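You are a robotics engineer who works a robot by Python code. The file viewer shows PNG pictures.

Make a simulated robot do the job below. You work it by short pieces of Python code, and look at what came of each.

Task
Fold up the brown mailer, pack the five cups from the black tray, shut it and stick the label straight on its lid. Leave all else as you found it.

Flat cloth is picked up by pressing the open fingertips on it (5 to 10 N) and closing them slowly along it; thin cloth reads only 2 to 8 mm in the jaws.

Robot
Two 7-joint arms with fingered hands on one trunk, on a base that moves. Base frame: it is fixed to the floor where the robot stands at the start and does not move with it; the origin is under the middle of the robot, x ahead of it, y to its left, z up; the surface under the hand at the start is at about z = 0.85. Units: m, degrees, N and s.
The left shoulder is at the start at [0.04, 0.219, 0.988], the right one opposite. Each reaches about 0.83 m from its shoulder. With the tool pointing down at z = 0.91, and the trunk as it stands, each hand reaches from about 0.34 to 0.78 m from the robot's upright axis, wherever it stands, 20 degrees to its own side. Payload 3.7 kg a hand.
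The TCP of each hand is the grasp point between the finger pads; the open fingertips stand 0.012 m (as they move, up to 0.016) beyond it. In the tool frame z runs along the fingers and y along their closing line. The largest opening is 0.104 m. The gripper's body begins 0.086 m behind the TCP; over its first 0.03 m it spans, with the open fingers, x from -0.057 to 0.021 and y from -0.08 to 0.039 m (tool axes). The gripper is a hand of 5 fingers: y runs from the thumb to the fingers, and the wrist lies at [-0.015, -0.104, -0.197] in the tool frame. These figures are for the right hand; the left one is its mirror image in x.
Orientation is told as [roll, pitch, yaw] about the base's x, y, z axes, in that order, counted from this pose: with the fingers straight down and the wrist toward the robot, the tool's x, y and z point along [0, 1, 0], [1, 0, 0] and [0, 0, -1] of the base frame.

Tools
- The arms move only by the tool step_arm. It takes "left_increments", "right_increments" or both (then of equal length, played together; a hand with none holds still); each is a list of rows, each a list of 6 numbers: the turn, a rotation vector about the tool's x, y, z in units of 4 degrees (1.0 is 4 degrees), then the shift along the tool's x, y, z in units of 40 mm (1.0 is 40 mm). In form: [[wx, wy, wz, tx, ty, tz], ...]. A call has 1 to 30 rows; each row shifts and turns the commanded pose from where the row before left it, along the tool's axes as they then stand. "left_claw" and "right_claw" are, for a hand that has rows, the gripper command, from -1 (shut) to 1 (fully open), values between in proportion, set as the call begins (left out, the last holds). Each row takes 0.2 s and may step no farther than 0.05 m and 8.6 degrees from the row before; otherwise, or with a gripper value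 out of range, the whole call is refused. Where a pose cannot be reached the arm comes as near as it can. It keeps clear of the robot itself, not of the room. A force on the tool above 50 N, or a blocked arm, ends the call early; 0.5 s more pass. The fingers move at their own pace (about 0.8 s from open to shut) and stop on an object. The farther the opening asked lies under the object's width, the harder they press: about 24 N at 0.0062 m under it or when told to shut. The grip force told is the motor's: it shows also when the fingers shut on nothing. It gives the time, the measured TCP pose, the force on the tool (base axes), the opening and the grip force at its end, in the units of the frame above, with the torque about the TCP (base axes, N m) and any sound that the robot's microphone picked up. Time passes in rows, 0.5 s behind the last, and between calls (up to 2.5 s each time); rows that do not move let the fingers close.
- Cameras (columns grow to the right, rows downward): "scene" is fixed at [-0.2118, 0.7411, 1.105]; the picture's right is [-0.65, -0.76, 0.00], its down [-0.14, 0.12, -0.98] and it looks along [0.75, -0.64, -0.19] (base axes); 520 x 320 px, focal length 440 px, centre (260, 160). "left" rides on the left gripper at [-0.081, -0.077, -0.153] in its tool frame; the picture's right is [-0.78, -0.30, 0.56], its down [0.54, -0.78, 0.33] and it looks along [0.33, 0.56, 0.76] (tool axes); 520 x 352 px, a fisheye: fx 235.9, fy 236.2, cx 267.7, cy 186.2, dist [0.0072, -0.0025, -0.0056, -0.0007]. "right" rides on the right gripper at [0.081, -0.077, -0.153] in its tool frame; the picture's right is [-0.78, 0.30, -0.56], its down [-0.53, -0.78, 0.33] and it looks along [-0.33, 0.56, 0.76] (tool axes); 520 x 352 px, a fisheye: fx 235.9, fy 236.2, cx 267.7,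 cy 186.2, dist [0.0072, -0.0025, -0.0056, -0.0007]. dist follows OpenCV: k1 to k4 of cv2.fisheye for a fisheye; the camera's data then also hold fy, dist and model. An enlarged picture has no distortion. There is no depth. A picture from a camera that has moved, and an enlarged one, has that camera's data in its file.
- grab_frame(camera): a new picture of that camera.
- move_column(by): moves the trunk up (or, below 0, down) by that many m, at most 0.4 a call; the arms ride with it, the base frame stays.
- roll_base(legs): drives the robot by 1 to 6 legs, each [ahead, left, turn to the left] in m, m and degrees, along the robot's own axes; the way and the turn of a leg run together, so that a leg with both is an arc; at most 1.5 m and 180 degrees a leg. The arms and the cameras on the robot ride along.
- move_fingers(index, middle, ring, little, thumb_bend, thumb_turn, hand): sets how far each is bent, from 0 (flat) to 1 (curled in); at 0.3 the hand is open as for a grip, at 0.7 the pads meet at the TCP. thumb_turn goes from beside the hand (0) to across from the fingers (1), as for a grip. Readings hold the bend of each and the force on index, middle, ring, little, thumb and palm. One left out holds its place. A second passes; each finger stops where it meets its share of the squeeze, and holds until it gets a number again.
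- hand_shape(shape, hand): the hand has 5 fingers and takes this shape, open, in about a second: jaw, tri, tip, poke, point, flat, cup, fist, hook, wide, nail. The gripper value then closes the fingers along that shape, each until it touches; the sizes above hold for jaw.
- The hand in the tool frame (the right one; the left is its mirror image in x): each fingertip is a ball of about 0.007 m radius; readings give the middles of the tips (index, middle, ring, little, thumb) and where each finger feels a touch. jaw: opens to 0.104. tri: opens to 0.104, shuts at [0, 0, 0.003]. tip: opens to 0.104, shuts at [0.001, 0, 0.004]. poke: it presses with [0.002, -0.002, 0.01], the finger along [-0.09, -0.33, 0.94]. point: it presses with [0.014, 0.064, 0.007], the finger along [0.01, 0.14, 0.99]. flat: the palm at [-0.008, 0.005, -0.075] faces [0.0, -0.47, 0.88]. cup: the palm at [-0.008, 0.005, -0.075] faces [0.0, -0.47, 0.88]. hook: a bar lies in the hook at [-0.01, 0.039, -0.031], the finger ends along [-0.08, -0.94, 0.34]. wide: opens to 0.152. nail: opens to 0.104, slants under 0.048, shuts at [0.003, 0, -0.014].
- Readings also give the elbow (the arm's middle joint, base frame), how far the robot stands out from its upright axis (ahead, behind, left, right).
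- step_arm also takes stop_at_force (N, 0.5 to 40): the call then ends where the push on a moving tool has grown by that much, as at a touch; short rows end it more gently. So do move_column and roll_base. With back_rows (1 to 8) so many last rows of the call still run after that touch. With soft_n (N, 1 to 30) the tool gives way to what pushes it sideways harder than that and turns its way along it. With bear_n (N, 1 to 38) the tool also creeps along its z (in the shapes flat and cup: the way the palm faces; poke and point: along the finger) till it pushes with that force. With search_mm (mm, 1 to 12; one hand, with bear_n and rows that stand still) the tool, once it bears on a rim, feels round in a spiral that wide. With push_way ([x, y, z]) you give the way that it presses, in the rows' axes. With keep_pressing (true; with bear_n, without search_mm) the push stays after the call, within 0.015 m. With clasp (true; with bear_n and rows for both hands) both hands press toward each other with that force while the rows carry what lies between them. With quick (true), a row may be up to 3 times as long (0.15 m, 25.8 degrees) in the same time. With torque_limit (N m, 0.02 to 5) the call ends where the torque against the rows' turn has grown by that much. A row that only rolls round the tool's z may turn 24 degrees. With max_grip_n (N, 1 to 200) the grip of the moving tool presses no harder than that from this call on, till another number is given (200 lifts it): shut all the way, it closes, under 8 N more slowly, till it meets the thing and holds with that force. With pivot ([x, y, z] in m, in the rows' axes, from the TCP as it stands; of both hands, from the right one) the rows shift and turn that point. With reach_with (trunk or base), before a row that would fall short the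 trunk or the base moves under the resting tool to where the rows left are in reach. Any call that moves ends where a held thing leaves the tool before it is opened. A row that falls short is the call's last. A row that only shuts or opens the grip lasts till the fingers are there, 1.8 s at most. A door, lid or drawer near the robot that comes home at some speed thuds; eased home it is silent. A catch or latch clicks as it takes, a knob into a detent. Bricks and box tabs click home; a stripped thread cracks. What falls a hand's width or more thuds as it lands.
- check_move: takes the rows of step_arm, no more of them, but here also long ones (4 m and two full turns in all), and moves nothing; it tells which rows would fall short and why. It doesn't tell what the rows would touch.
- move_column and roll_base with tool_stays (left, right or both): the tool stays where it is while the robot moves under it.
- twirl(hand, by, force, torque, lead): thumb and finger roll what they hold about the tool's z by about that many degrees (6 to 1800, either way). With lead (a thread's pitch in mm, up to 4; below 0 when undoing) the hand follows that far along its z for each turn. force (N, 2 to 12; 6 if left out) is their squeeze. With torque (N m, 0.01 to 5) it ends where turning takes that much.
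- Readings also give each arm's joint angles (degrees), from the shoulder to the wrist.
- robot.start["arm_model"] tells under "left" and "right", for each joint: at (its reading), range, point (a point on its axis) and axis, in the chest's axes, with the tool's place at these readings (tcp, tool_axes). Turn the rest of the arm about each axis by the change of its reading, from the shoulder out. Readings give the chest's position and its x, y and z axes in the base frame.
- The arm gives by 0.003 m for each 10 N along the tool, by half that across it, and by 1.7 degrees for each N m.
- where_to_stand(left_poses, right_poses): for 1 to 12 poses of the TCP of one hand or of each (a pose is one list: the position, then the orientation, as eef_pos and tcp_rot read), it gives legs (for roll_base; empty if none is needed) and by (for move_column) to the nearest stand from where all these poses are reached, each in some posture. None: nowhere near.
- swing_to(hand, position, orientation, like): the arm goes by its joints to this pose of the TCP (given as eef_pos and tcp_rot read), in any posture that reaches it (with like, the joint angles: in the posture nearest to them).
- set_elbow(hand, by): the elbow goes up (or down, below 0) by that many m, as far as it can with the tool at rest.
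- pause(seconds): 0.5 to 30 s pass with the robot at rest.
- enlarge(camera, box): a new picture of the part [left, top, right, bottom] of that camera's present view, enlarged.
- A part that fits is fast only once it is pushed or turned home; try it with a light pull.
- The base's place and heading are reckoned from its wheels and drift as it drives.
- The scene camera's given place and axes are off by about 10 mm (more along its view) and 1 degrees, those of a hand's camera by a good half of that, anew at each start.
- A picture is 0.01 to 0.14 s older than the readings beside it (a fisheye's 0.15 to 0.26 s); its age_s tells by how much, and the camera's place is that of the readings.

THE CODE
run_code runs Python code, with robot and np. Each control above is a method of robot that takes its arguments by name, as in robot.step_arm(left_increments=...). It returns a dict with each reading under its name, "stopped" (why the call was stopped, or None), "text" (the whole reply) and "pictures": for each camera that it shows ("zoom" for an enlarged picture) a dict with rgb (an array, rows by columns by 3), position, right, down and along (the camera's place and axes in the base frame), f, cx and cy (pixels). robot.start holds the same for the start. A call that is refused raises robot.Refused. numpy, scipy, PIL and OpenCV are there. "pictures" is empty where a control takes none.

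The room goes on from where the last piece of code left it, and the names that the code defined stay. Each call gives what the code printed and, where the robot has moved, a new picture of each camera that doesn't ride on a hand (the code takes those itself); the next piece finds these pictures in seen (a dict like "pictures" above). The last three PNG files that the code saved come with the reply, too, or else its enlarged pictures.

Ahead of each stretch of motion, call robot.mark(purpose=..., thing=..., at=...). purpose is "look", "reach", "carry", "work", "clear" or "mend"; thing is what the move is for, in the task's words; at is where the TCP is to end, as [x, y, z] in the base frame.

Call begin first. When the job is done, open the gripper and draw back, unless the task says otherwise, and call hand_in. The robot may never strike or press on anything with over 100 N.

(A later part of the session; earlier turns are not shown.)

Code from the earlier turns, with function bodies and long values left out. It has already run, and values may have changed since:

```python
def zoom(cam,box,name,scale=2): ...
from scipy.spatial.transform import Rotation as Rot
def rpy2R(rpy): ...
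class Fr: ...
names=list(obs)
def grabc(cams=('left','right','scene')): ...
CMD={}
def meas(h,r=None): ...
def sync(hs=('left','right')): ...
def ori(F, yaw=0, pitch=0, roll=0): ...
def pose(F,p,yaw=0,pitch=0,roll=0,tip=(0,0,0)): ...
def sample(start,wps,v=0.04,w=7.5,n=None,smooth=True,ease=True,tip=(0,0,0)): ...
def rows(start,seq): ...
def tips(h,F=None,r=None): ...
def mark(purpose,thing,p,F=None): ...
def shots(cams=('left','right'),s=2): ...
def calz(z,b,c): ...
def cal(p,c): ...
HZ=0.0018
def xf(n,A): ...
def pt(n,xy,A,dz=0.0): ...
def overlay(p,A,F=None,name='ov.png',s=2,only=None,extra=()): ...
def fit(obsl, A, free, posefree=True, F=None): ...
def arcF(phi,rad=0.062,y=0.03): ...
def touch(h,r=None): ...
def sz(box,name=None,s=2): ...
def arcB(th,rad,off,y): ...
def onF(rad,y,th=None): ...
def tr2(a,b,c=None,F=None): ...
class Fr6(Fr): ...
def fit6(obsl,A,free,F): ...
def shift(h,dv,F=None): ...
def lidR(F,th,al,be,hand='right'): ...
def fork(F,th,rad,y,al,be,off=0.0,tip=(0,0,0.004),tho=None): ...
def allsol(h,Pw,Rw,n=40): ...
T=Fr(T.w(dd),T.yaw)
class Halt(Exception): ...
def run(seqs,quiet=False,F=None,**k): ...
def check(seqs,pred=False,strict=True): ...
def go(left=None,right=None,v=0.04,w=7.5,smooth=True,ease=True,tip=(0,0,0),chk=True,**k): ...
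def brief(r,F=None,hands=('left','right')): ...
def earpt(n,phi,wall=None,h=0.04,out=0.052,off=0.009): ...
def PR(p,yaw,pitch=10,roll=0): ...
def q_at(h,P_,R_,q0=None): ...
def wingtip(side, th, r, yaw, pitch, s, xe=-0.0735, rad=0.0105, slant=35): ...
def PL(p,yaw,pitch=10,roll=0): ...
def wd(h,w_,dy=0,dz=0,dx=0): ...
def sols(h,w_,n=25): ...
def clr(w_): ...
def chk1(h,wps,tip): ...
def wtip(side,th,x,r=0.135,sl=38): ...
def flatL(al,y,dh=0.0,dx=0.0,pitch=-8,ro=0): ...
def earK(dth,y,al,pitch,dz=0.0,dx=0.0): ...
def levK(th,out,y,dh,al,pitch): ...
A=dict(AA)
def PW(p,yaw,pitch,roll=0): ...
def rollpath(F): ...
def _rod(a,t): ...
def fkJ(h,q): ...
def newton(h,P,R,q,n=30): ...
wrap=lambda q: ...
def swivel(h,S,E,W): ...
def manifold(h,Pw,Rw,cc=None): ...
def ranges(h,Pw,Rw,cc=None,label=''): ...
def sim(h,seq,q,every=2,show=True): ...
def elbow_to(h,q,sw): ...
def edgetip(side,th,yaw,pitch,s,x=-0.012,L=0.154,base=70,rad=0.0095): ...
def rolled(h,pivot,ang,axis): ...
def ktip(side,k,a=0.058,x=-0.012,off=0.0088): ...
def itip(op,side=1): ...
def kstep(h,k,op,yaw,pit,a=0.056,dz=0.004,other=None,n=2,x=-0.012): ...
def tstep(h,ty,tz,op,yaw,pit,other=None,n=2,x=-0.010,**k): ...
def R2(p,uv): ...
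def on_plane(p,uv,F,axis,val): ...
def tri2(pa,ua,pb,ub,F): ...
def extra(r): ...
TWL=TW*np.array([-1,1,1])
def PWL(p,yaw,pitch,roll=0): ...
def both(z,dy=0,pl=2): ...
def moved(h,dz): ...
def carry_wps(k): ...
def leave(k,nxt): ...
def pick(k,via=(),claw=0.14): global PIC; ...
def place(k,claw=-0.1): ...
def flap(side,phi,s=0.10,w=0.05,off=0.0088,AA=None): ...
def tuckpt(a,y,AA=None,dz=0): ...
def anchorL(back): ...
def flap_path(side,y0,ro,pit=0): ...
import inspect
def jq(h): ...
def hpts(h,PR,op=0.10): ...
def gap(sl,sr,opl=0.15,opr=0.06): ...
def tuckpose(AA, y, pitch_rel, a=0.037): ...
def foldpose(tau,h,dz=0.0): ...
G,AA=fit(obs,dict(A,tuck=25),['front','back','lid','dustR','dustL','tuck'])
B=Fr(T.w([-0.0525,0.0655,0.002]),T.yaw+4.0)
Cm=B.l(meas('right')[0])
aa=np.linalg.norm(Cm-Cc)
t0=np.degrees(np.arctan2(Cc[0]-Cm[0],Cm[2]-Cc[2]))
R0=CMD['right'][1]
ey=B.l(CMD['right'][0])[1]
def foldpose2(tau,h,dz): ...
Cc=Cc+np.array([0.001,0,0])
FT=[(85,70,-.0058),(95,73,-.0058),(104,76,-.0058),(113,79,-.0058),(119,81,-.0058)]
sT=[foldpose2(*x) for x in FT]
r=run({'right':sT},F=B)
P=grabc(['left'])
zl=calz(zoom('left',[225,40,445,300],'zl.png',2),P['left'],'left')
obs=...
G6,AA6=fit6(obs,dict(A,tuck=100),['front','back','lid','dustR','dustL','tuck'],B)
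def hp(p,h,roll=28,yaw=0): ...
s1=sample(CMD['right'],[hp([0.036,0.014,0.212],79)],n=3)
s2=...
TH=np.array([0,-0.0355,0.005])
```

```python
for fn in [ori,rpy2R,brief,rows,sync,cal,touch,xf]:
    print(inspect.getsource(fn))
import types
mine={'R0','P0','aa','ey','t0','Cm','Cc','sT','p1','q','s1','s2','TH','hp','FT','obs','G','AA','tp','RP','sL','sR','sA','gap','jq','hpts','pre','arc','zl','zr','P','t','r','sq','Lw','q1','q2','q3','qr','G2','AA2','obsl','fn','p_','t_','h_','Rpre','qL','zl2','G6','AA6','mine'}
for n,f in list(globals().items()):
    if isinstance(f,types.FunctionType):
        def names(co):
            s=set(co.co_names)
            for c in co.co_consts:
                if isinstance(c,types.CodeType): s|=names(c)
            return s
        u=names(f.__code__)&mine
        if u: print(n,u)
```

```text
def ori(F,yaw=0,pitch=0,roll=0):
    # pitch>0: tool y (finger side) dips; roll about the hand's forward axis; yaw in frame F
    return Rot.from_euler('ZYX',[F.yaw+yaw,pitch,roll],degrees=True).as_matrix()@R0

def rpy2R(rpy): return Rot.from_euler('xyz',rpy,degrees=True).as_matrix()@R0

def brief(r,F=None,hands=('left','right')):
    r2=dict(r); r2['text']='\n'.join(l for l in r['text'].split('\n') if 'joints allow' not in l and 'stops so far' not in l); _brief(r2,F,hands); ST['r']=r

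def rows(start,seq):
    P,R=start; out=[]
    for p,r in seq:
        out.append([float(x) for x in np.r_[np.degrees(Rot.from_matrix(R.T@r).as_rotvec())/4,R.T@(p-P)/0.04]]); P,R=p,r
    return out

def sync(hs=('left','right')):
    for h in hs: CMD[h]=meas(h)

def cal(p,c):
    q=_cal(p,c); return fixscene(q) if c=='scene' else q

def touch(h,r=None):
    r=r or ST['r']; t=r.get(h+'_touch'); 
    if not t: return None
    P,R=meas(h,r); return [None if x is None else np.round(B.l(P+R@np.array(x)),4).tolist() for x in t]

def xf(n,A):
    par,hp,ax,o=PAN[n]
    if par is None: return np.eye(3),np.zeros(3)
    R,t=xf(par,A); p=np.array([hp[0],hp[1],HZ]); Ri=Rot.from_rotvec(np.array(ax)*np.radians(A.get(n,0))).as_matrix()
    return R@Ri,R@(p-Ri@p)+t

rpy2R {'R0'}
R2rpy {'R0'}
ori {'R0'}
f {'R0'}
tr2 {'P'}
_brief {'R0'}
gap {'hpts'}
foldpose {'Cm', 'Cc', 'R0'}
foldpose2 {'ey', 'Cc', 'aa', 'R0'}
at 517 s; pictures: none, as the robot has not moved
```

```python
R0=np.array([[0,1,0],[1,0,0],[0,0,-1.]]).T
print(np.degrees(Rot.from_matrix(meas('right')[1].T@CMD['right'][1]).magnitude()),np.degrees(Rot.from_matrix(meas('left')[1].T@CMD['left'][1]).magnitude()))
print(np.degrees(Rot.from_matrix(hp([0,0,0],80)[1].T@CMD['right'][1]).magnitude()))
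print(tips('right'),touch('right'))
s1=sample(CMD['right'],[hp([0.036,0.014,0.212],79)],n=3)
s2=sample(s1[-1],[hp([0.010,0.004,0.230],70),hp([-0.014,0.0,0.260],55,25),hp([0.015,0.02,0.303],28,18),hp([0.075,0.045,0.295],0,10)],v=0.03,w=6.5)
print(len(s2)); q=sim('right',s1+s2,jq('right'),every=2)
for p_ in s2: print(np.round(B.l(p_[0]+p_[1]@TH),3),end=' ')
print(robot.check_move(right_increments=rows(CMD['right'],s1+s2))['text'][:300])
```

```text
2.1343159453142677 0.680072622132026
3.2147383546074284
[[ 0.0561  0.0236  0.2194]
 [ 0.0653  0.0112  0.2213]
 [ 0.0699 -0.0084  0.2234]
 [ 0.0656 -0.0267  0.2227]
 [ 0.0575  0.016   0.209 ]] [[0.0562, 0.0237, 0.2168], [0.067, 0.0109, 0.2176], [0.0711, -0.0087, 0.2185], [0.067, -0.0277, 0.218], [0.0557, 0.0154, 0.2133]]
14
0 [  39.   79.  -87.  120. -101.  -65.  160.] elb [-0.322 -0.23   0.314] wr [-0.178 -0.041  0.141] sw -112  
2 [  38.   80.  -88.  123. -100.  -67.  159.] elb [-0.327 -0.232  0.317] wr [-0.194 -0.036  0.143] sw -114  
4 [ 38.  92. -87. 135. -93. -60. 160.] elb [-0.366 -0.243  0.368] wr [-0.23  -0.049  0.195] sw -119  
6 [ 41. 105. -83. 147. -77. -48. 157.] elb [-0.412 -0.24   0.424] wr [-0.259 -0.047  0.264] sw -120 BAD [4] 
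7 [ 42. 109. -77. 151. -62. -40. 152.] elb [-0.428 -0.235  0.442] wr [-0.259 -0.043  0.299] sw -117 BAD [4] 
8 [ 41. 112. -64. 153. -39. -34. 141.] elb [-0.433 -0.231  0.457] wr [-0.253 -0.034  0.334] sw -113 BAD [4] 
9 [ 32. 114. -44. 153. -14. -32. 130.] elb [-0.422 -0.225  0.48 ] wr [-0.241 -0.023  0.369] sw -112 BAD [4] 
10 [ 19. 119. -24. 151.   5. -30. 125.] elb [-0.405 -0.21   0.518] wr [-0.225 -0.011  0.399] sw -116 BAD [4] 
11 [  9. 127. -11. 148.  16. -28. 126.] elb [-0.388 -0.183  0.562] wr [-0.207  0.001  0.422] sw -124 BAD [4] 
12 [  3. 136.  -4. 144.  25. -22. 128.] elb [-0.371 -0.145  0.604] wr [-0.185  0.013  0.442] sw -133  
13 [ -2. 147.  -1. 138.  32. -14. 130.] elb [-0.355 -0.097  0.64 ] wr [-0.159  0.026  0.459] sw -144 BAD [2] 
14 [ -6. 159.  -1. 132.  38.  -4. 132.] elb [-0.337 -0.039  0.667] wr [-0.13   0.039  0.474] sw -157 BAD [2] 
15 [-10. 170.  -3. 125.  42.   7. 136.] elb [-0.316  0.025  0.679] wr [-0.097  0.053  0.485] sw -170 BAD [2] 
16 [-13. 175.  -4. 122.  42.  12. 138.] elb [-0.305  0.053  0.679] wr [-0.082  0.06   0.489] sw -176 BAD [2] 
[0.02  0.012 0.183] [0.    0.006 0.197] [-0.017  0.003  0.21 ] [-0.029  0.002  0.224] [-0.032  0.003  0.237] [-0.03   0.006  0.252] [-0.026  0.011  0.266] [-0.019  0.017  0.277] [-0.013  0.022  0.283] [-0.005  0.027  0.286] [0.006 0.032 0.288] [0.018 0.038 0.29 ] [0.033 0.043 0.291] [0.039 0.046 0.29 ] right hand would fall short: row 7, 8, 9, 10, 11, 12, 13, 14, 15, 16, 17 (row 7: joint 4 at its end (1 is at the shoulder); short by 0.011 m and 4.0 degrees; another posture of the arm reaches the last pose; with reach_with the robot looks for a place from which the rows are in reach)
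right fingerti
at 517 s; pictures: scene
```

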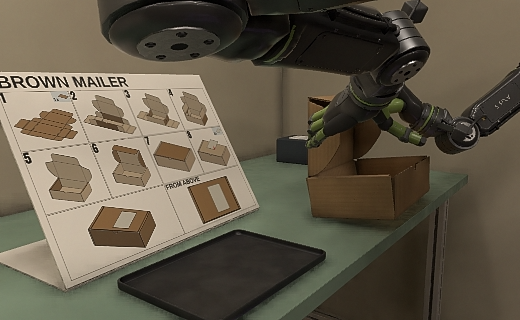

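```python
OPC=0.08; TH=np.array([0,-(OPC/2+0.008),0.004])
s2=sample(s1[-1],[hp([0.014,-0.02,0.232],70,34),hp([0.0,-0.055,0.268],50,41),hp([0.038,-0.035,0.302],24,36,4),pose(B,[0.05,0.04,0.288],10,-2,25,tip=TH)],v=0.03,w=6.5)
print(len(s2)); q=sim('right',s1+s2,jq('right'),every=2)
for p_ in s2: print(np.round(B.l(p_[0]+p_[1]@TH),3),end=' ')
def ang(th,tau,back=85): return dict(A,back=back,lid=th+90-back,tuck=tau)
def thumbpose(th,tau,a=0.04,y=0.04,yaw=10,pit=-5,roll=25,off=0.0086,back=85):
    return pose(B,tuckpt(a,y,ang(th,tau,back),-off),yaw,pit,roll,tip=TH)
CP=[(0,52),(10,70),(20,75),(30,75),(42,75),(50,88),(58,102),(66,106),(72,104)]
s3=[thumbpose(*x) for x in CP]
print(); q=sim('right',s3,q,every=1)
for x,p_ in zip(CP,s3):
    AA_=ang(*x); Rl,tl=xf('lid',AA_)
    tipsT=np.array([[0.006,OPC/2+0.007,0.005],[-0.011,OPC/2+0.007,0.006],[-0.028,OPC/2+0.008,0.002]])
    W=B.l(tipsT@p_[1].T+p_[0]); loc=(W-tl)@Rl
    print(x,np.round(B.l(p_[0]+p_[1]@TH),3),'finger gap',np.round(-(loc[:,2]-HZ)-0.0086,3),'s',np.round(loc[:,0]-0.1505,3),'tuck tip',np.round(tuckpt(0.068,0,AA_),3))
print(robot.check_move(right_increments=rows(CMD['right'],s1+s2+s3))['text'][:300])
```

```text
14
0 [  39.   79.  -87.  120. -101.  -65.  160.] elb [-0.322 -0.23   0.314] wr [-0.178 -0.041  0.141] sw -112  
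2 [  38.   80.  -88.  123. -100.  -67.  159.] elb [-0.327 -0.232  0.317] wr [-0.194 -0.036  0.143] sw -114  
4 [  39.   93.  -87.  127. -103.  -60.  176.] elb [-0.37  -0.243  0.373] wr [-0.209 -0.085  0.185] sw -121 BAD [7] 
5 [  40.  100.  -85.  129. -104.  -55.  186.] elb [-0.392 -0.243  0.401] wr [-0.214 -0.106  0.213] sw -122 BAD [7] 
6 [  41.  105.  -82.  129. -106.  -49.  198.] elb [-0.413 -0.239  0.426] wr [-0.216 -0.125  0.241] sw -122 BAD [7] 
7 [  40.  110.  -77.  129. -110.  -43.  210.] elb [-0.428 -0.234  0.446] wr [-0.214 -0.139  0.269] sw -122 BAD [7] 
8 [  39.  113.  -71.  130. -112.  -36.  220.] elb [-0.437 -0.229  0.462] wr [-0.21  -0.141  0.299] sw -120 BAD [7] 
9 [  37.  115.  -62.  131. -114.  -26.  230.] elb [-0.439 -0.224  0.476] wr [-0.199 -0.136  0.332] sw -118 BAD [7] 
10 [  30.  117.  -50.  130. -119.  -19.  243.] elb [-0.428 -0.218  0.496] wr [-0.182 -0.129  0.364] sw -118 BAD [7] 
11 [  17.  122.  -35.  128. -122.  -17.  256.] elb [-0.406 -0.204  0.529] wr [-0.162 -0.118  0.391] sw -123 BAD [7] 
12 [   5.  129.  -25.  126. -123.  -17.  265.] elb [-0.377 -0.178  0.569] wr [-0.14  -0.104  0.413] sw -131 BAD [7] 
13 [  -4.  138.  -16.  123. -123.  -19.  273.] elb [-0.343 -0.139  0.606] wr [-0.113 -0.081  0.433] sw -141 BAD [7] 
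14 [ -12.  149.  -11.  119. -122.  -22.  281.] elb [-0.308 -0.088  0.635] wr [-0.084 -0.05   0.449] sw -152 BAD [2, 7] 
15 [ -18.  159.   -8.  115. -122.  -26.  290.] elb [-0.278 -0.033  0.651] wr [-0.055 -0.017  0.461] sw -162 BAD [2, 7] 
16 [ -20.  164.   -8.  113. -123.  -28.  294.] elb [-0.266 -0.009  0.654] wr [-0.042 -0.002  0.464] sw -167 BAD [2, 7] 
[0.019 0.004 0.171] [ 0.002 -0.016  0.184] [-0.009 -0.03   0.197] [-0.019 -0.043  0.21 ] [-0.026 -0.051  0.224] [-0.03  -0.052  0.237] [-0.026 -0.05   0.251] [-0.018 -0.046  0.265] [-0.009 -0.04   0.276] [ 0.    -0.032  0.281] [ 0.013 -0.016  0.285] [0.028 0.006 0.288] [0.043 0.029 0.289] [0.05  0.04  0.288] 
0 [ -23.  155.   -2.  115. -119.  -18.  283.] elb [-0.254 -0.054  0.63 ] wr [-0.044 -0.004  0.431] sw -157 BAD [2, 7] 
1 [ -20.  145.   -1.  123. -118.   -9.  276.] elb [-0.275 -0.099  0.613] wr [-0.082 -0.006  0.412] sw -147 BAD [7] 
2 [ -18.  136.    0.  130. -120.    0.  270.] elb [-0.29  -0.141  0.585] wr [-0.11  -0.008  0.395] sw -138 BAD [7] 
3 [ -17.  126.    0.  135. -124.    8.  268.] elb [-0.304 -0.177  0.549] wr [-0.134 -0.01   0.377] sw -129 BAD [7] 
4 [ -17.  116.   -2.  139. -131.   16.  267.] elb [-0.316 -0.207  0.501] wr [-0.158 -0.012  0.35 ] sw -120 BAD [7] 
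5 [ -23.  108.    0.  140. -137.   20.  266.] elb [-0.317 -0.223  0.46 ] wr [-0.167 -0.012  0.321] sw -115 BAD [7] 
6 [ -35.  104.    8.  138. -144.   22.  267.] elb [-0.313 -0.229  0.428] wr [-0.168 -0.012  0.293] sw -113 BAD [7] 
7 [ -46.  102.   15.  137. -152.   23.  270.] elb [-0.309 -0.23   0.41 ] wr [-0.17  -0.012  0.271] sw -112 BAD [7] 
8 [ -55.  101.   20.  136. -158.   22.  274.] elb [-0.306 -0.231  0.4  ] wr [-0.173 -0.013  0.255] sw -113 BAD [7] 
(0, 52) [0.057 0.04  0.258] finger gap [0.057 0.061 0.065] s [0.193 0.185 0.182] tuck tip [0.03  0.    0.269]
(10, 70) [0.019 0.04  0.24 ] finger gap [0.049 0.051 0.055] s [0.168 0.159 0.155] tuck tip [-0.01   0.     0.236]
(20, 75) [-0.009  0.04   0.223] finger gap [0.045 0.045 0.048] s [0.148 0.14  0.135] tuck tip [-0.036  0.     0.212]
(30, 75) [-0.033  0.04   0.204] finger gap [0.04  0.038 0.04 ] s [0.133 0.125 0.119] tuck tip [-0.058  0.     0.189]
(42, 75) [-0.058  0.04   0.177] finger gap [0.03  0.027 0.028] s [0.116 0.108 0.103] tuck tip [-0.079  0.     0.157]
(50, 88) [-0.066  0.04   0.149] finger gap [0.018 0.014 0.015] s [0.098 0.09  0.085] tuck tip [-0.078  0.     0.122]
(58, 102) [-0.067  0.04   0.121] finger gap [0.008 0.003 0.002] s [0.079 0.072 0.067] tuck tip [-0.069  0.     0.091]
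(66, 106) [-0.069  0.04   0.098] finger gap [-0.003 -0.009 -0.01 ] s [0.069 0.063 0.058] tuck tip [-0.065  0.     0.069]
(72, 104) [-0.072  0.04   0.082] finger gap [-0.012 -0.018 -0.02 ] s [0.066 0.061 0.055] tuck tip [-0.066  0.     0.054]
right hand would fall short: row 5, 6, 7, 8, 9 (row 5: joint 7 at its end (1 is at the shoulder); short by 0.007 m and 2.0 degrees; another posture of the arm reaches the last pose; with reach_with the robot looks for a place from which the rows are in reach)
right fingertips at the last pose, as no
at 517 s; pictures: scene
```

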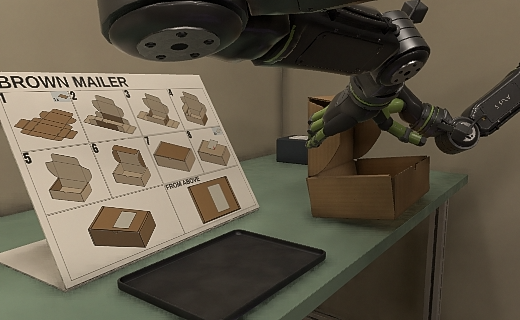

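```python
s1=sample(CMD['right'],[hp([0.040,0.014,0.214],78)],n=3)
s2=[s1[-1]]+sample(s1[-1],[hp([0.036,0.006,0.226],67,27),hp([0.036,0.0,0.252],47,26),hp([0.038,0.0,0.288],27,25),hp([0.066,0.018,0.304],12,24,3),pose(B,[0.046,0.035,0.286],8,-2,22,tip=TH)],v=0.03,w=6)
print(len(s2)); q=sim('right',s1+s2,jq('right'),every=2)
for p_ in s2: print(np.round(B.l(p_[0]+p_[1]@TH),3),end=' ')
def aof(th,tau): return 0.049-0.007*np.radians(th+tau-52)
def thumbpose(th,tau,y=0.035,yaw=8,pit=None,roll=22,off=0.0086,back=85):
    if pit is None: pit=-2-10*np.clip(th/66,0,1)
    return pose(B,tuckpt(aof(th,tau),y,ang(th,tau,back),-off),yaw,pit,roll,tip=TH)
s3=[thumbpose(*x) for x in CP]
print(); q=sim('right',s3,q,every=1)
def fgap(x,p_,back=85):
    AA_=ang(*x,back); Rl,tl=xf('lid',AA_)
    tipsT=np.array([[0.006,OPC/2+0.007,0.005],[-0.011,OPC/2+0.007,0.006],[-0.028,OPC/2+0.008,0.002]])
    W=B.l(tipsT@p_[1].T+p_[0]); loc=(W-tl)@Rl
    print(x,np.round(B.l(p_[0]+p_[1]@TH),3),'finger gap',np.round(-(loc[:,2]-HZ)-0.0086,3),'s',np.round(loc[:,0]-0.1505,3),'tuck tip',np.round(tuckpt(0.068,0,AA_),3))
for x,p_ in zip(CP,s3): fgap(x,p_)
print(robot.check_move(right_increments=rows(CMD['right'],s1+s2+s3))['text'][:300])
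```

```text
15
0 [  39.   79.  -87.  121. -101.  -64.  160.] elb [-0.322 -0.23   0.314] wr [-0.177 -0.04   0.143] sw -112  
2 [ 38.  81. -87. 124. -99. -66. 159.] elb [-0.328 -0.232  0.319] wr [-0.191 -0.036  0.149] sw -113  
4 [ 39.  83. -87. 126. -96. -63. 159.] elb [-0.336 -0.235  0.33 ] wr [-0.196 -0.039  0.163] sw -113  
6 [ 42.  91. -84. 135. -82. -50. 157.] elb [-0.363 -0.243  0.368] wr [-0.208 -0.044  0.217] sw -113  
8 [ 47.  98. -77. 141. -59. -35. 150.] elb [-0.388 -0.243  0.395] wr [-0.208 -0.046  0.275] sw -109  
10 [ 43. 102. -59. 143. -16. -24. 125.] elb [-0.399 -0.241  0.418] wr [-0.198 -0.044  0.336] sw -104  
12 [ 19. 111. -24. 140.  26. -19. 105.] elb [-0.39  -0.226  0.481] wr [-0.179 -0.041  0.396] sw -109  
14 [ -2. 134.  -6. 131.  44.  -4. 108.] elb [-0.351 -0.154  0.593] wr [-0.131 -0.027  0.445] sw -132  
16 [-15. 157.  -5. 118.  49.  17. 118.] elb [-0.292 -0.045  0.651] wr [-0.068 -0.004  0.467] sw -158 BAD [2] 
17 [-18. 161.  -5. 115.  49.  20. 121.] elb [-0.277 -0.025  0.653] wr [-0.052  0.003  0.467] sw -162 BAD [2] 
[0.033 0.016 0.166] [0.029 0.013 0.17 ] [0.022 0.009 0.178] [0.017 0.006 0.187] [0.012 0.004 0.196] [0.008 0.002 0.207] [0.005 0.002 0.219] [0.002 0.002 0.233] [-0.001  0.002  0.249] [-0.003  0.002  0.263] [0.001 0.005 0.275] [0.013 0.012 0.286] [0.025 0.02  0.292] [0.039 0.03  0.289] [0.046 0.035 0.286] 
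0 [-21. 157.  -3. 115.  49.  16. 117.] elb [-0.262 -0.042  0.64 ] wr [-0.048  0.004  0.445] sw -159 BAD [2] 
1 [-18. 146.  -1. 125.  48.   5. 110.] elb [-0.282 -0.096  0.619] wr [-0.089  0.     0.42 ] sw -147  
2 [-16. 136.  -0. 132.  45.  -5. 106.] elb [-0.297 -0.14   0.589] wr [-0.12  -0.003  0.4  ] sw -137  
3 [-14. 127.  -1. 137.  40. -13. 104.] elb [-0.311 -0.176  0.553] wr [-0.147 -0.005  0.379] sw -129  
4 [-13. 116.  -6. 142.  32. -20. 101.] elb [-0.325 -0.209  0.503] wr [-0.175 -0.008  0.35 ] sw -121  
5 [-17. 108.  -6. 143.  25. -25.  99.] elb [-0.327 -0.225  0.46 ] wr [-0.185 -0.009  0.321] sw -116  
6 [-25. 101.  -3. 142.  19. -27.  97.] elb [-0.329 -0.234  0.422] wr [-0.189 -0.01   0.294] sw -112  
7 [-35.  96.   3. 142.  13. -28.  96.] elb [-0.336 -0.238  0.393] wr [-0.196 -0.011  0.271] sw -109  
8 [-46.  96.  11. 141.   6. -28. 101.] elb [-0.332 -0.238  0.388] wr [-0.199 -0.011  0.256] sw -110  
(0, 52) [0.05  0.035 0.264] finger gap [0.051 0.054 0.057] s [0.194 0.186 0.184] tuck tip [0.03  0.    0.269]
(10, 70) [0.014 0.035 0.241] finger gap [0.044 0.046 0.049] s [0.167 0.159 0.156] tuck tip [-0.01   0.     0.236]
(20, 75) [-0.013  0.035  0.222] finger gap [0.042 0.042 0.044] s [0.149 0.141 0.138] tuck tip [-0.036  0.     0.212]
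(30, 75) [-0.036  0.035  0.204] finger gap [0.039 0.038 0.04 ] s [0.136 0.128 0.124] tuck tip [-0.058  0.     0.189]
(42, 75) [-0.059  0.035  0.177] finger gap [0.032 0.03  0.031] s [0.121 0.113 0.109] tuck tip [-0.079  0.     0.157]
(50, 88) [-0.065  0.035  0.15 ] finger gap [0.025 0.022 0.023] s [0.103 0.095 0.091] tuck tip [-0.078  0.     0.122]
(58, 102) [-0.066  0.035  0.125] finger gap [0.019 0.015 0.015] s [0.086 0.079 0.074] tuck tip [-0.069  0.     0.091]
(66, 106) [-0.069  0.035  0.104] finger gap [0.012 0.007 0.007] s [0.076 0.07  0.066] tuck tip [-0.065  0.     0.069]
(72, 104) [-0.072  0.035  0.089] finger gap [ 0.005 -0.001 -0.002] s [0.072 0.067 0.062] tuck tip [-0.066  0.     0.054]
every row is in reach
right fingertips at the last pose, as now bent (base frame): [[0.258, 0.051, 0.956], [0.267, 0.04, 0.948], [0.276, 0.022, 0.947], [0.281, 0.004, 0.952], [0.252, 0.039, 0.951]]
at 517 s; pictures: scene
```

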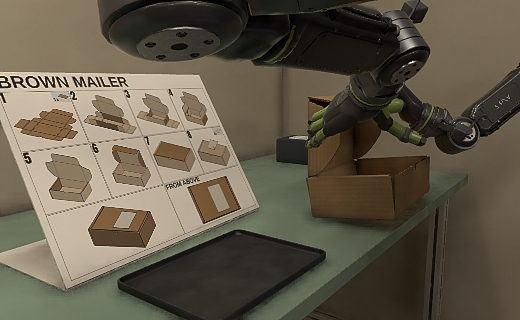

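```python
mark('reach','outside of the tuck flap, to shut the lid',B.l(s2[-1][0]))
s2=[s1[-1]]+sample(s1[-1],[hp([0.036,0.004,0.226],67,27),hp([0.038,-0.004,0.252],47,27),hp([0.040,-0.006,0.288],27,27),hp([0.067,0.014,0.304],12,27,3),pose(B,[0.046,0.035,0.286],8,-2,25,tip=TH)],v=0.03,w=6)
t=robot.check_move(right_increments=rows(CMD['right'],s1+s2))['text']; assert 'fall short' not in t, t
r=run({'right':s1},F=B)
A.update(back=85,lid=5,tuck=55,dustL=88)
sL=sample(CMD['left'],[PWL(flap(1,88,s=0.095,w=0.04,off=0.021),-15,0,-45)],n=len(s2),tip=TWL)
r=run({'right':s2,'left':sL},F=B,right_claw=OPC/0.152*2-1)
print(r['right_fingertips'],r['right_joint angles'])
P=grabc(['left','right'])
zl=calz(zoom('left',[215,30,445,320],'zl.png',2),P['left'],'left')
overlay(P['right'],A,name='right.png',only=['base','front','back','lid','tuck','dustL','dustR'])
sz([280,40,450,230],'sz.png')
```

```text
t 517.6 stopped: None
  left tcp [-0.0442  0.1654  0.1539] ypr [-10.2   0.1 -44.6] F [ 0.3 -0.2  0.2] ff [0.1, 0.0, 0.1, 0.0, 0.0, 0.1] open 0.1515 err [-1.1  0.8  1.8] elbow [-0.16   0.677  0.315]
  right tcp [0.0385 0.0157 0.219 ] ypr [  2.7 -79.1  25.3] F [-0.4  0.1  9.8] ff [10.5, 11.2, 5.1, 5.0, 21.7, 0.0] open 0.0 err [-1.5  1.7  5. ] elbow [-0.328 -0.232  0.319]
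t 522.7 stopped: None
  left tcp [-0.0345  0.15    0.1585] ypr [-14.8   0.1 -44.6] F [0.3 0.4 0.3] ff [0.0, 0.1, 0.0, 0.1, 0.0, 0.1] open 0.1515 err [0.6 0.7 1.5] elbow [-0.152  0.67   0.329]
  right tcp [0.0946 0.041  0.2928] ypr [ 8.  -1.9 25.3] F [-0.9  0.9  0.1] ff [0.0, 0.0, 0.0, 0.0, 0.1, 0.1] open 0.0805 err [1.  1.  1.5] elbow [-0.283 -0.095  0.619]
[[0.0063, 0.0475, 0.0041], [-0.0104, 0.0466, 0.0046], [-0.0281, 0.0473, -0.0008], [-0.0417, 0.0472, -0.0152], [-0.0002, -0.0485, 0.0029]] [-17.3, 146.4, 3.3, 114.8, 7.2, 15.9, 156.9]
at 523 s; pictures: scene, zl.png, right.png, sz.png
```

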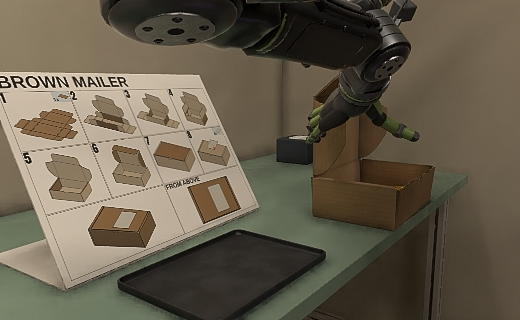

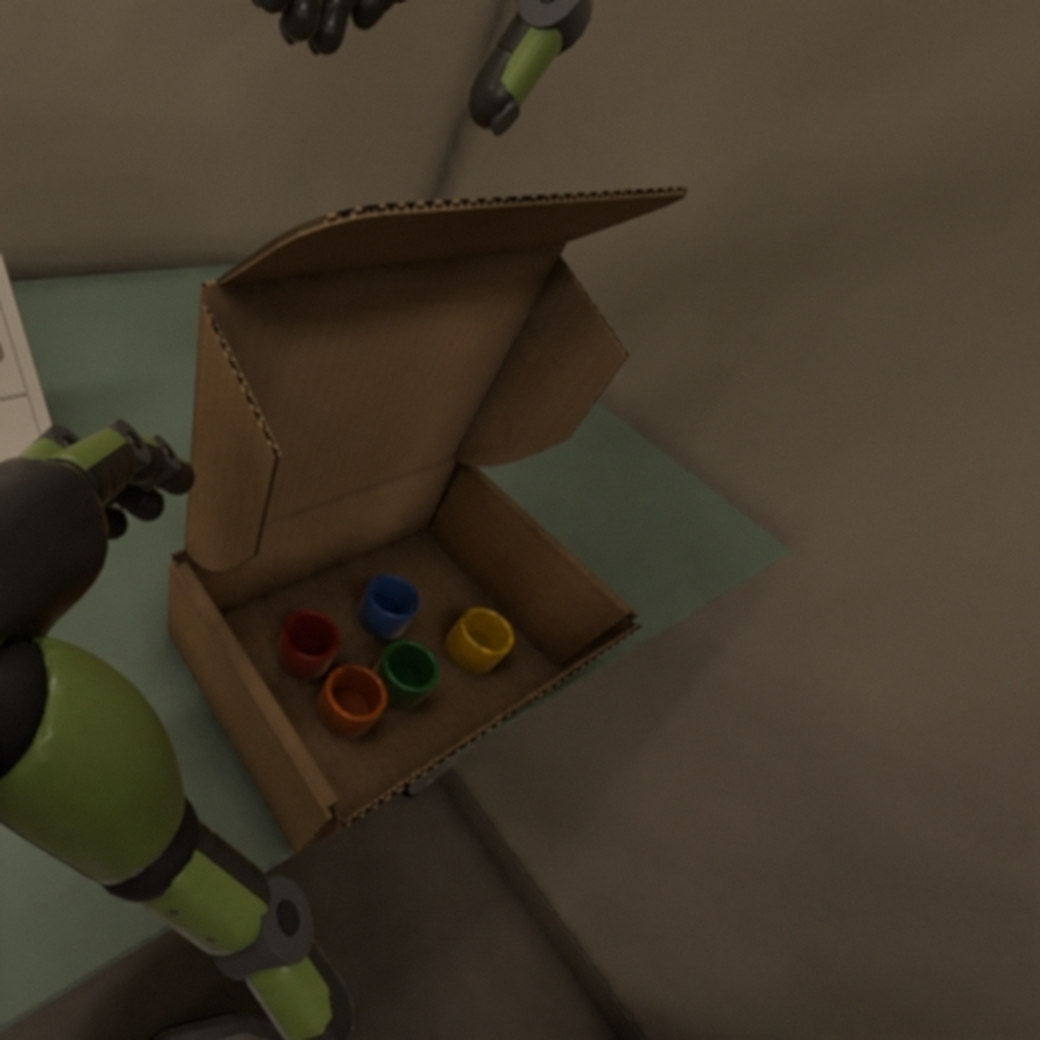

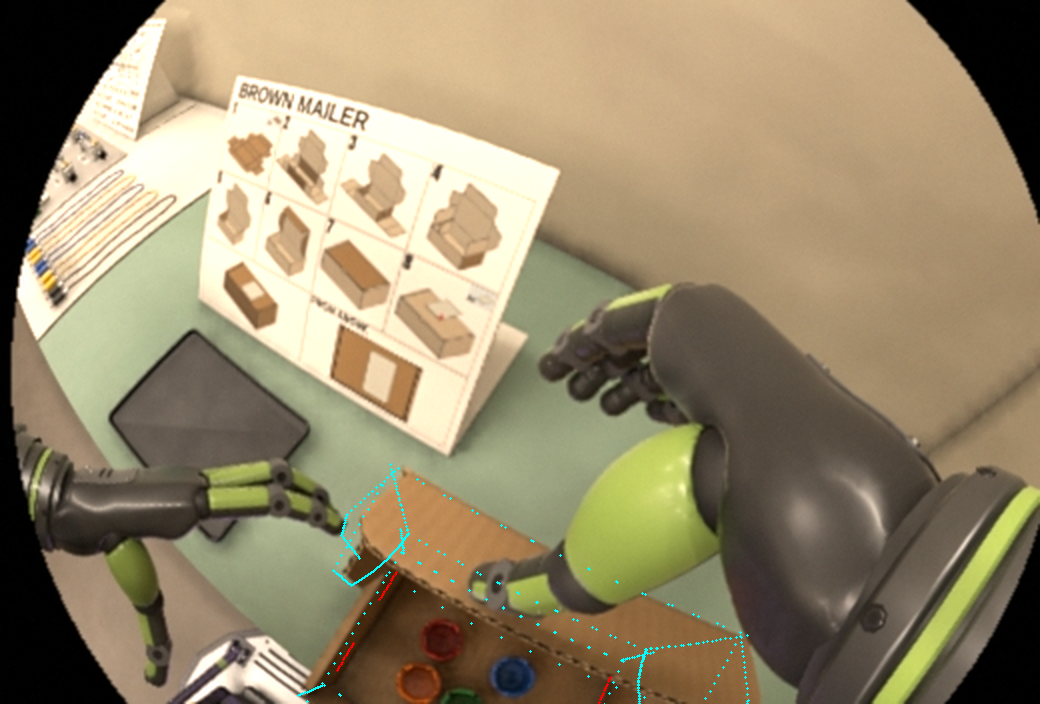

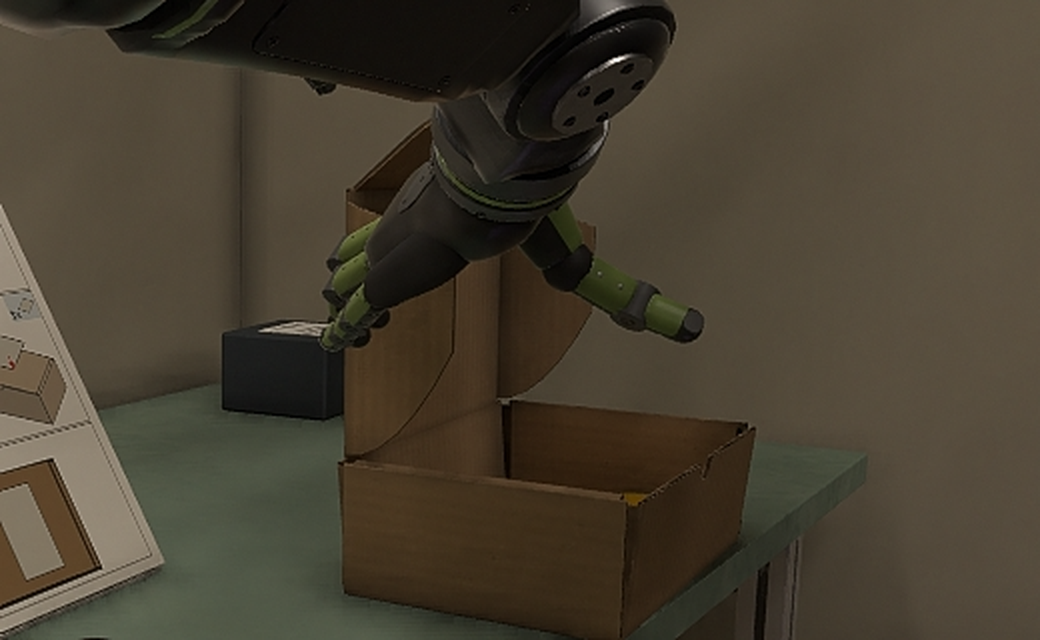

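```python
obs=[(zl,(639,624),'front',(-0.151,-0.1187),0),(zl,(343,824),'front',(-0.151,0.1187),0),(zl,(429,530),'base',(0.0757,-0.1126),0.0016),(zl,(167,630),'base',(0.0785,0.1228),-0.0016),(zl,(296,853),'base',(-0.0785,0.1228),-0.0016),(zl,(175,557),'back',(0.1505,0.1187),0),(zl,(458,459),'lid',(0.1505,-0.110),0.0016),
(zl,(204,285),'lid',(0.3025,0.111),0),(zl,(564,243),'lid',(0.3025,-0.111),0),(zl,(627,354),'dustR',(0.273,-0.1755),0),(zl,(567,438),'dustR',(0.217,-0.1755),0),(zl,(278,453),'dustL',(0.273,0.1755),0),(zl,(257,553),'dustL',(0.217,0.1755),0),(zl,(360,210),'tuck',(0.3705,0.087),0),(zl,(672,189),'tuck',(0.3705,-0.087),0)]
G,AA=fit(obs,A,['front','back','lid','dustR','dustL','tuck'])
overlay(zl,AA,F=G,name='ov.png',only=['base','front','back','lid','tuck','dustL','dustR'])
zr=calz(zoom('right',[140,215,390,352],'zr.png',2),P['right'],'right')
overlay(zr,AA,F=G,name='ov2.png',only=['base','front','back','lid','tuck','dustL','dustR'])
print(tips('right',G)[4],tips('left',G)[0])
```

```text
origin in T [-0.0516  0.0662  0.002 ] yaw in T 3.11 {'front': 85.8, 'back': 85.9, 'lid': 2.5, 'dustR': 94.7, 'dustL': 89.4, 'tuck': 52.8} res [2.7 1.2 2.4 2.2 1.7 0.8 2.  2.8 3.7 2.1 0.1 1.7 0.2 2.5 5.7]
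[0.045  0.0354 0.2885] [0.0446 0.1347 0.1732]
at 523 s; pictures: ov.png, zr.png, ov2.png
```

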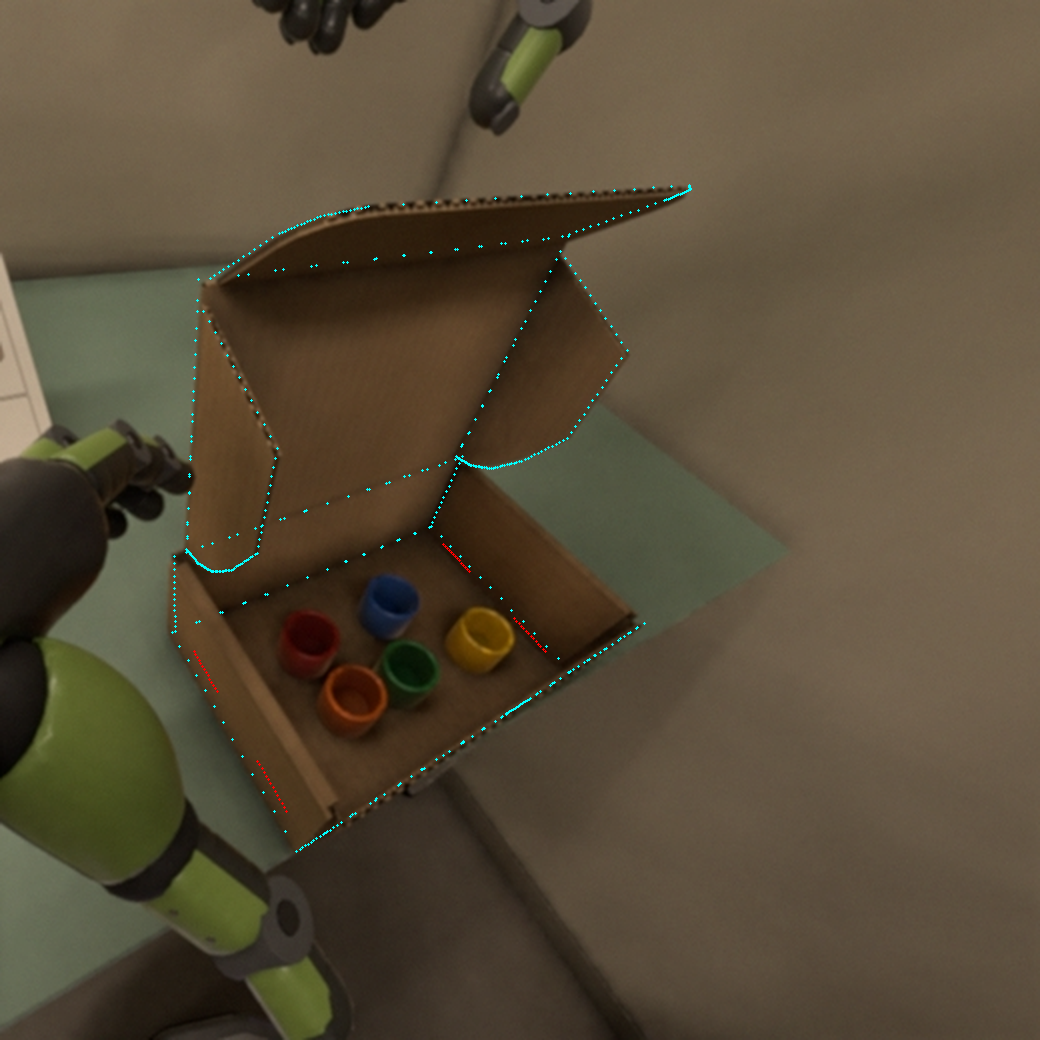

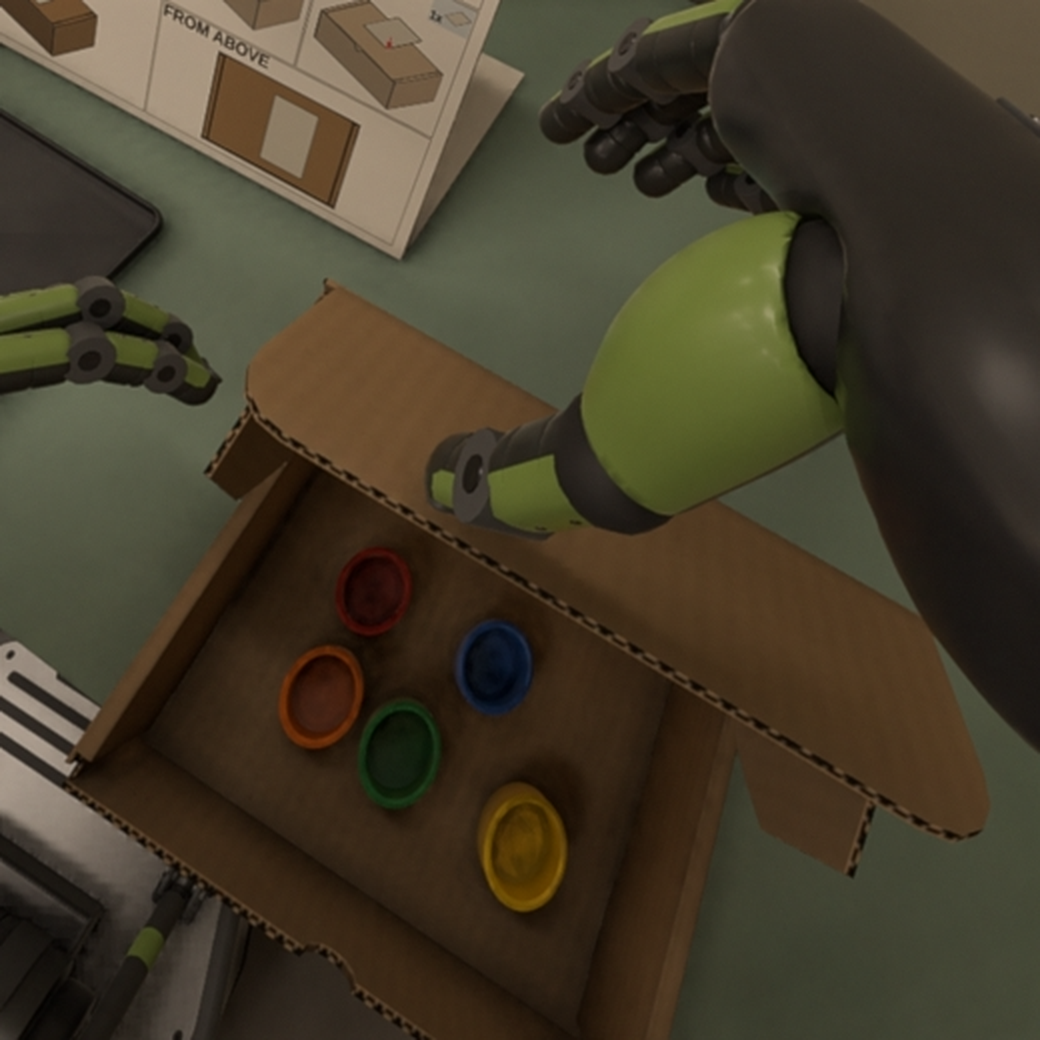

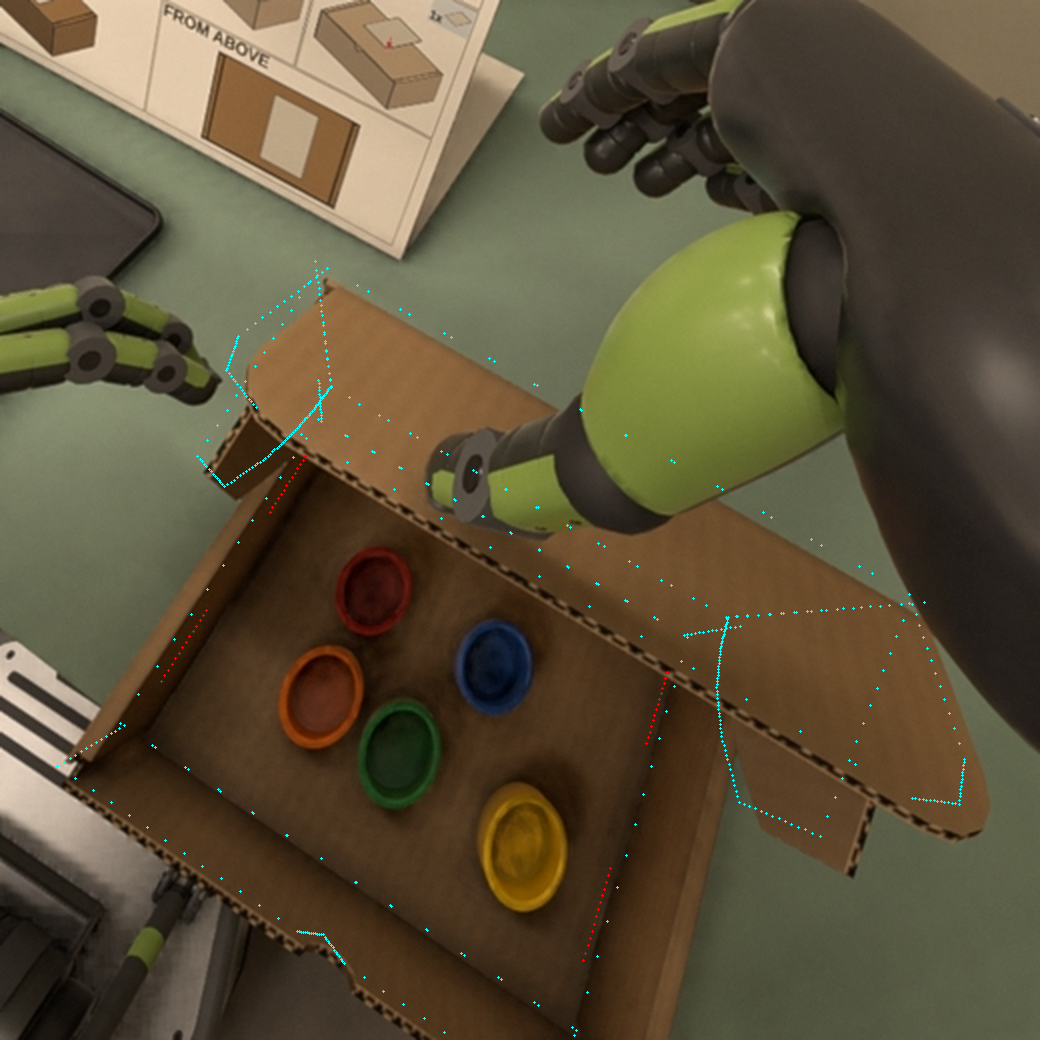

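```python
BL=G; AL=AA
obs=[(zr,(66,781),'front',(-0.151,0.1187),0),(zr,(142,737),'base',(-0.0757,0.1126),0.0016),(zr,(578,1030),'base',(-0.0757,-0.1126),0.0016),(zr,(326,283),'lid',(0.3025,0.111),0),(zr,(851,876),'dustR',(0.273,-0.1755),0),(zr,(763,830),'dustR',(0.217,-0.1755),0),(zr,(207,473),'dustL',(0.273,0.1755),0),(zr,(237,499),'dustL',(0.217,0.1755),0),(zr,(270,425),'tuck',(0.3705,0.087),0),(zr,(935,826),'tuck',(0.3705,-0.087),0),(zr,(330,950),'front',(-0.141,0),0),(zr,(917,617),'lid',(0.3025,-0.111),0)]
G,AA=fit(obs,AL,['front','lid','dustR','dustL','tuck'])
overlay(zr,AA,F=G,name='ov2.png',only=['base','front','back','lid','tuck','dustL','dustR'])
```

```text
origin in T [-0.052   0.0609  0.002 ] yaw in T 3.12 {'front': 84.6, 'lid': 3.7, 'dustR': 89.5, 'dustL': 90.3, 'tuck': 49.6} res [0.8 0.7 3.1 2.5 0.8 1.  1.1 1.1 0.9 0.6 0.6 5.9]
at 523 s; pictures: ov2.png
```

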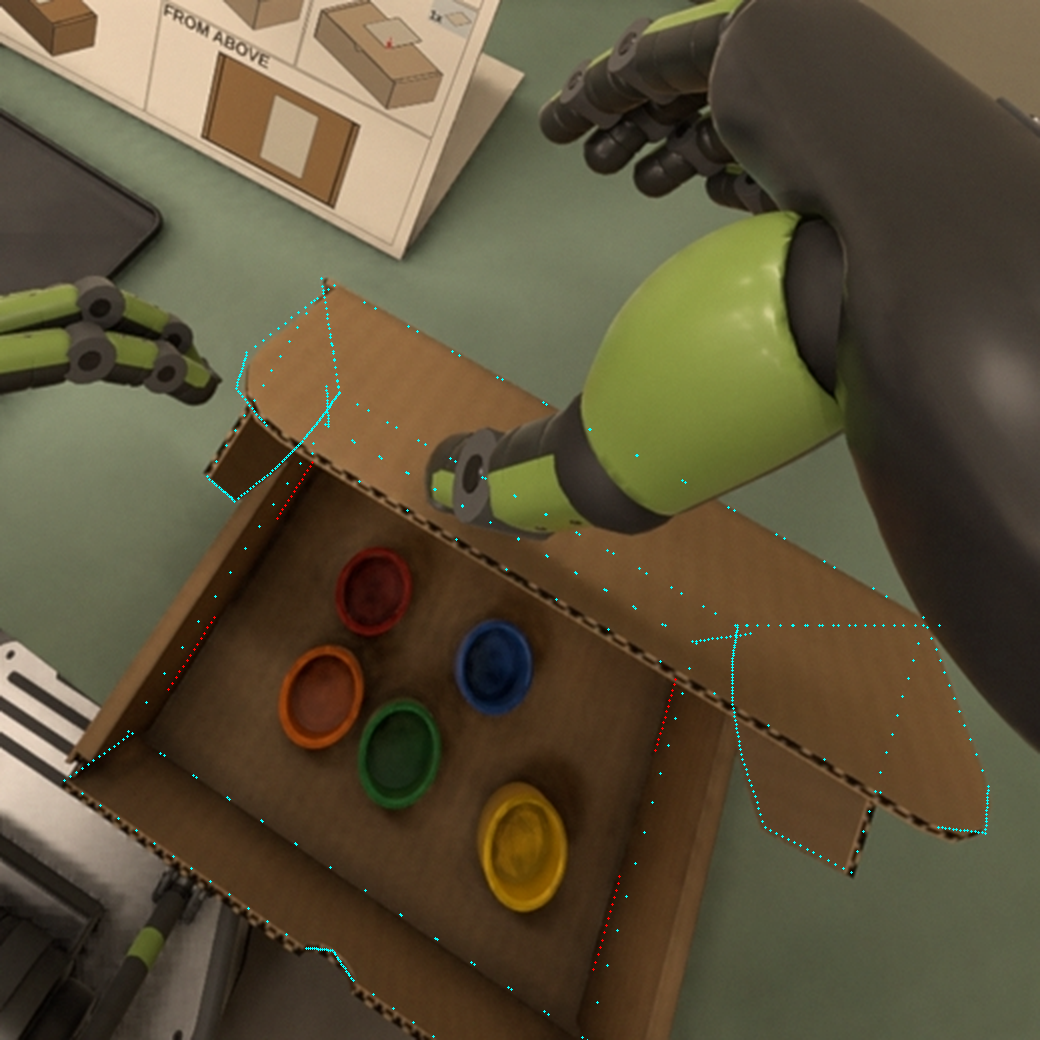

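```python
B=Fr(T.w([-0.0518,0.0635,0.002]),T.yaw+3.1)
A.update(front=85,back=85.5,lid=3,dustR=90,dustL=89,tuck=51)
TH=np.array([0,-0.0485,0.003])
def lguide(th,phi=98): return PWL(flap(1,phi,s=0.095,w=0.04,AA=ang(th,70)),-15-0.25*max(th,0),0,-45)
C1=[(-1.5,51),(2,60),(7,67),(13,72),(19,74),(25,75),(31,75)]
sR=[thumbpose(-1.5,51,off=0.018,roll=25)]+[thumbpose(*x,roll=25) for x in C1]
sL=[lguide(-1.5,82),lguide(-1.5,90),lguide(2,95)]+[lguide(x[0]) for x in C1[2:]]
print([np.round(B.l(p_[0]+p_[1]@TH),3) for p_ in sR])
sq={'left':sL,'right':sR}
t=robot.check_move(**{h+'_increments':rows(CMD[h],s) for h,s in sq.items()})['text']; assert 'fall short' not in t, t
mark('work','lid of the mailer',B.l(sR[-1][0]))
r=run(sq,F=B)
print(touch('right'),touch('left'),r['right_joint angles'])
P=grabc(['left','right'])
A=ang(31,75); A['dustL']=96
zl=calz(zoom('left',[215,90,445,330],'zl.png',2),P['left'],'left')
overlay(zl,A,name='zl.png',only=['base','front','back','lid','tuck','dustL','dustR'])
overlay(P['right'],A,name='right.png',only=['base','front','back','lid','tuck','dustL','dustR'])
sz([280,70,450,230],'sz.png')
```

```text
[array([0.062, 0.035, 0.272]), array([0.056, 0.035, 0.265]), array([0.04 , 0.035, 0.257]), array([0.023, 0.035, 0.247]), array([0.005, 0.035, 0.235]), array([-0.01 ,  0.035,  0.225]), array([-0.025,  0.035,  0.214]), array([-0.038,  0.035,  0.202])]
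t 524.7 stopped: None
  left tcp [-0.0767  0.1413  0.1241] ypr [-22.6   0.1 -44.6] F [ 0.6 -0.1 -0.3] ff [0.3, 0.0, 0.0, 0.0, 0.0, 0.0] open 0.1515 err [0.3 0.7 1.7] elbow [-0.154  0.663  0.306]
  right tcp [0.0091 0.0412 0.2104] ypr [ 7.8 -6.4 25.3] F [ 0.8 -0.2  2.1] ff [0.0, 0.0, 0.1, 0.0, 2.4, 0.1] open 0.0804 err [-0.6  0.8  0.4] elbow [-0.311 -0.165  0.572]
[None, None, None, None, [-0.0412, 0.0331, 0.1928]] None [-14.0, 130.4, -6.5, 137.5, 0.9, -8.7, 145.0]
at 525 s; pictures: scene, zl.png, right.png, sz.png
```

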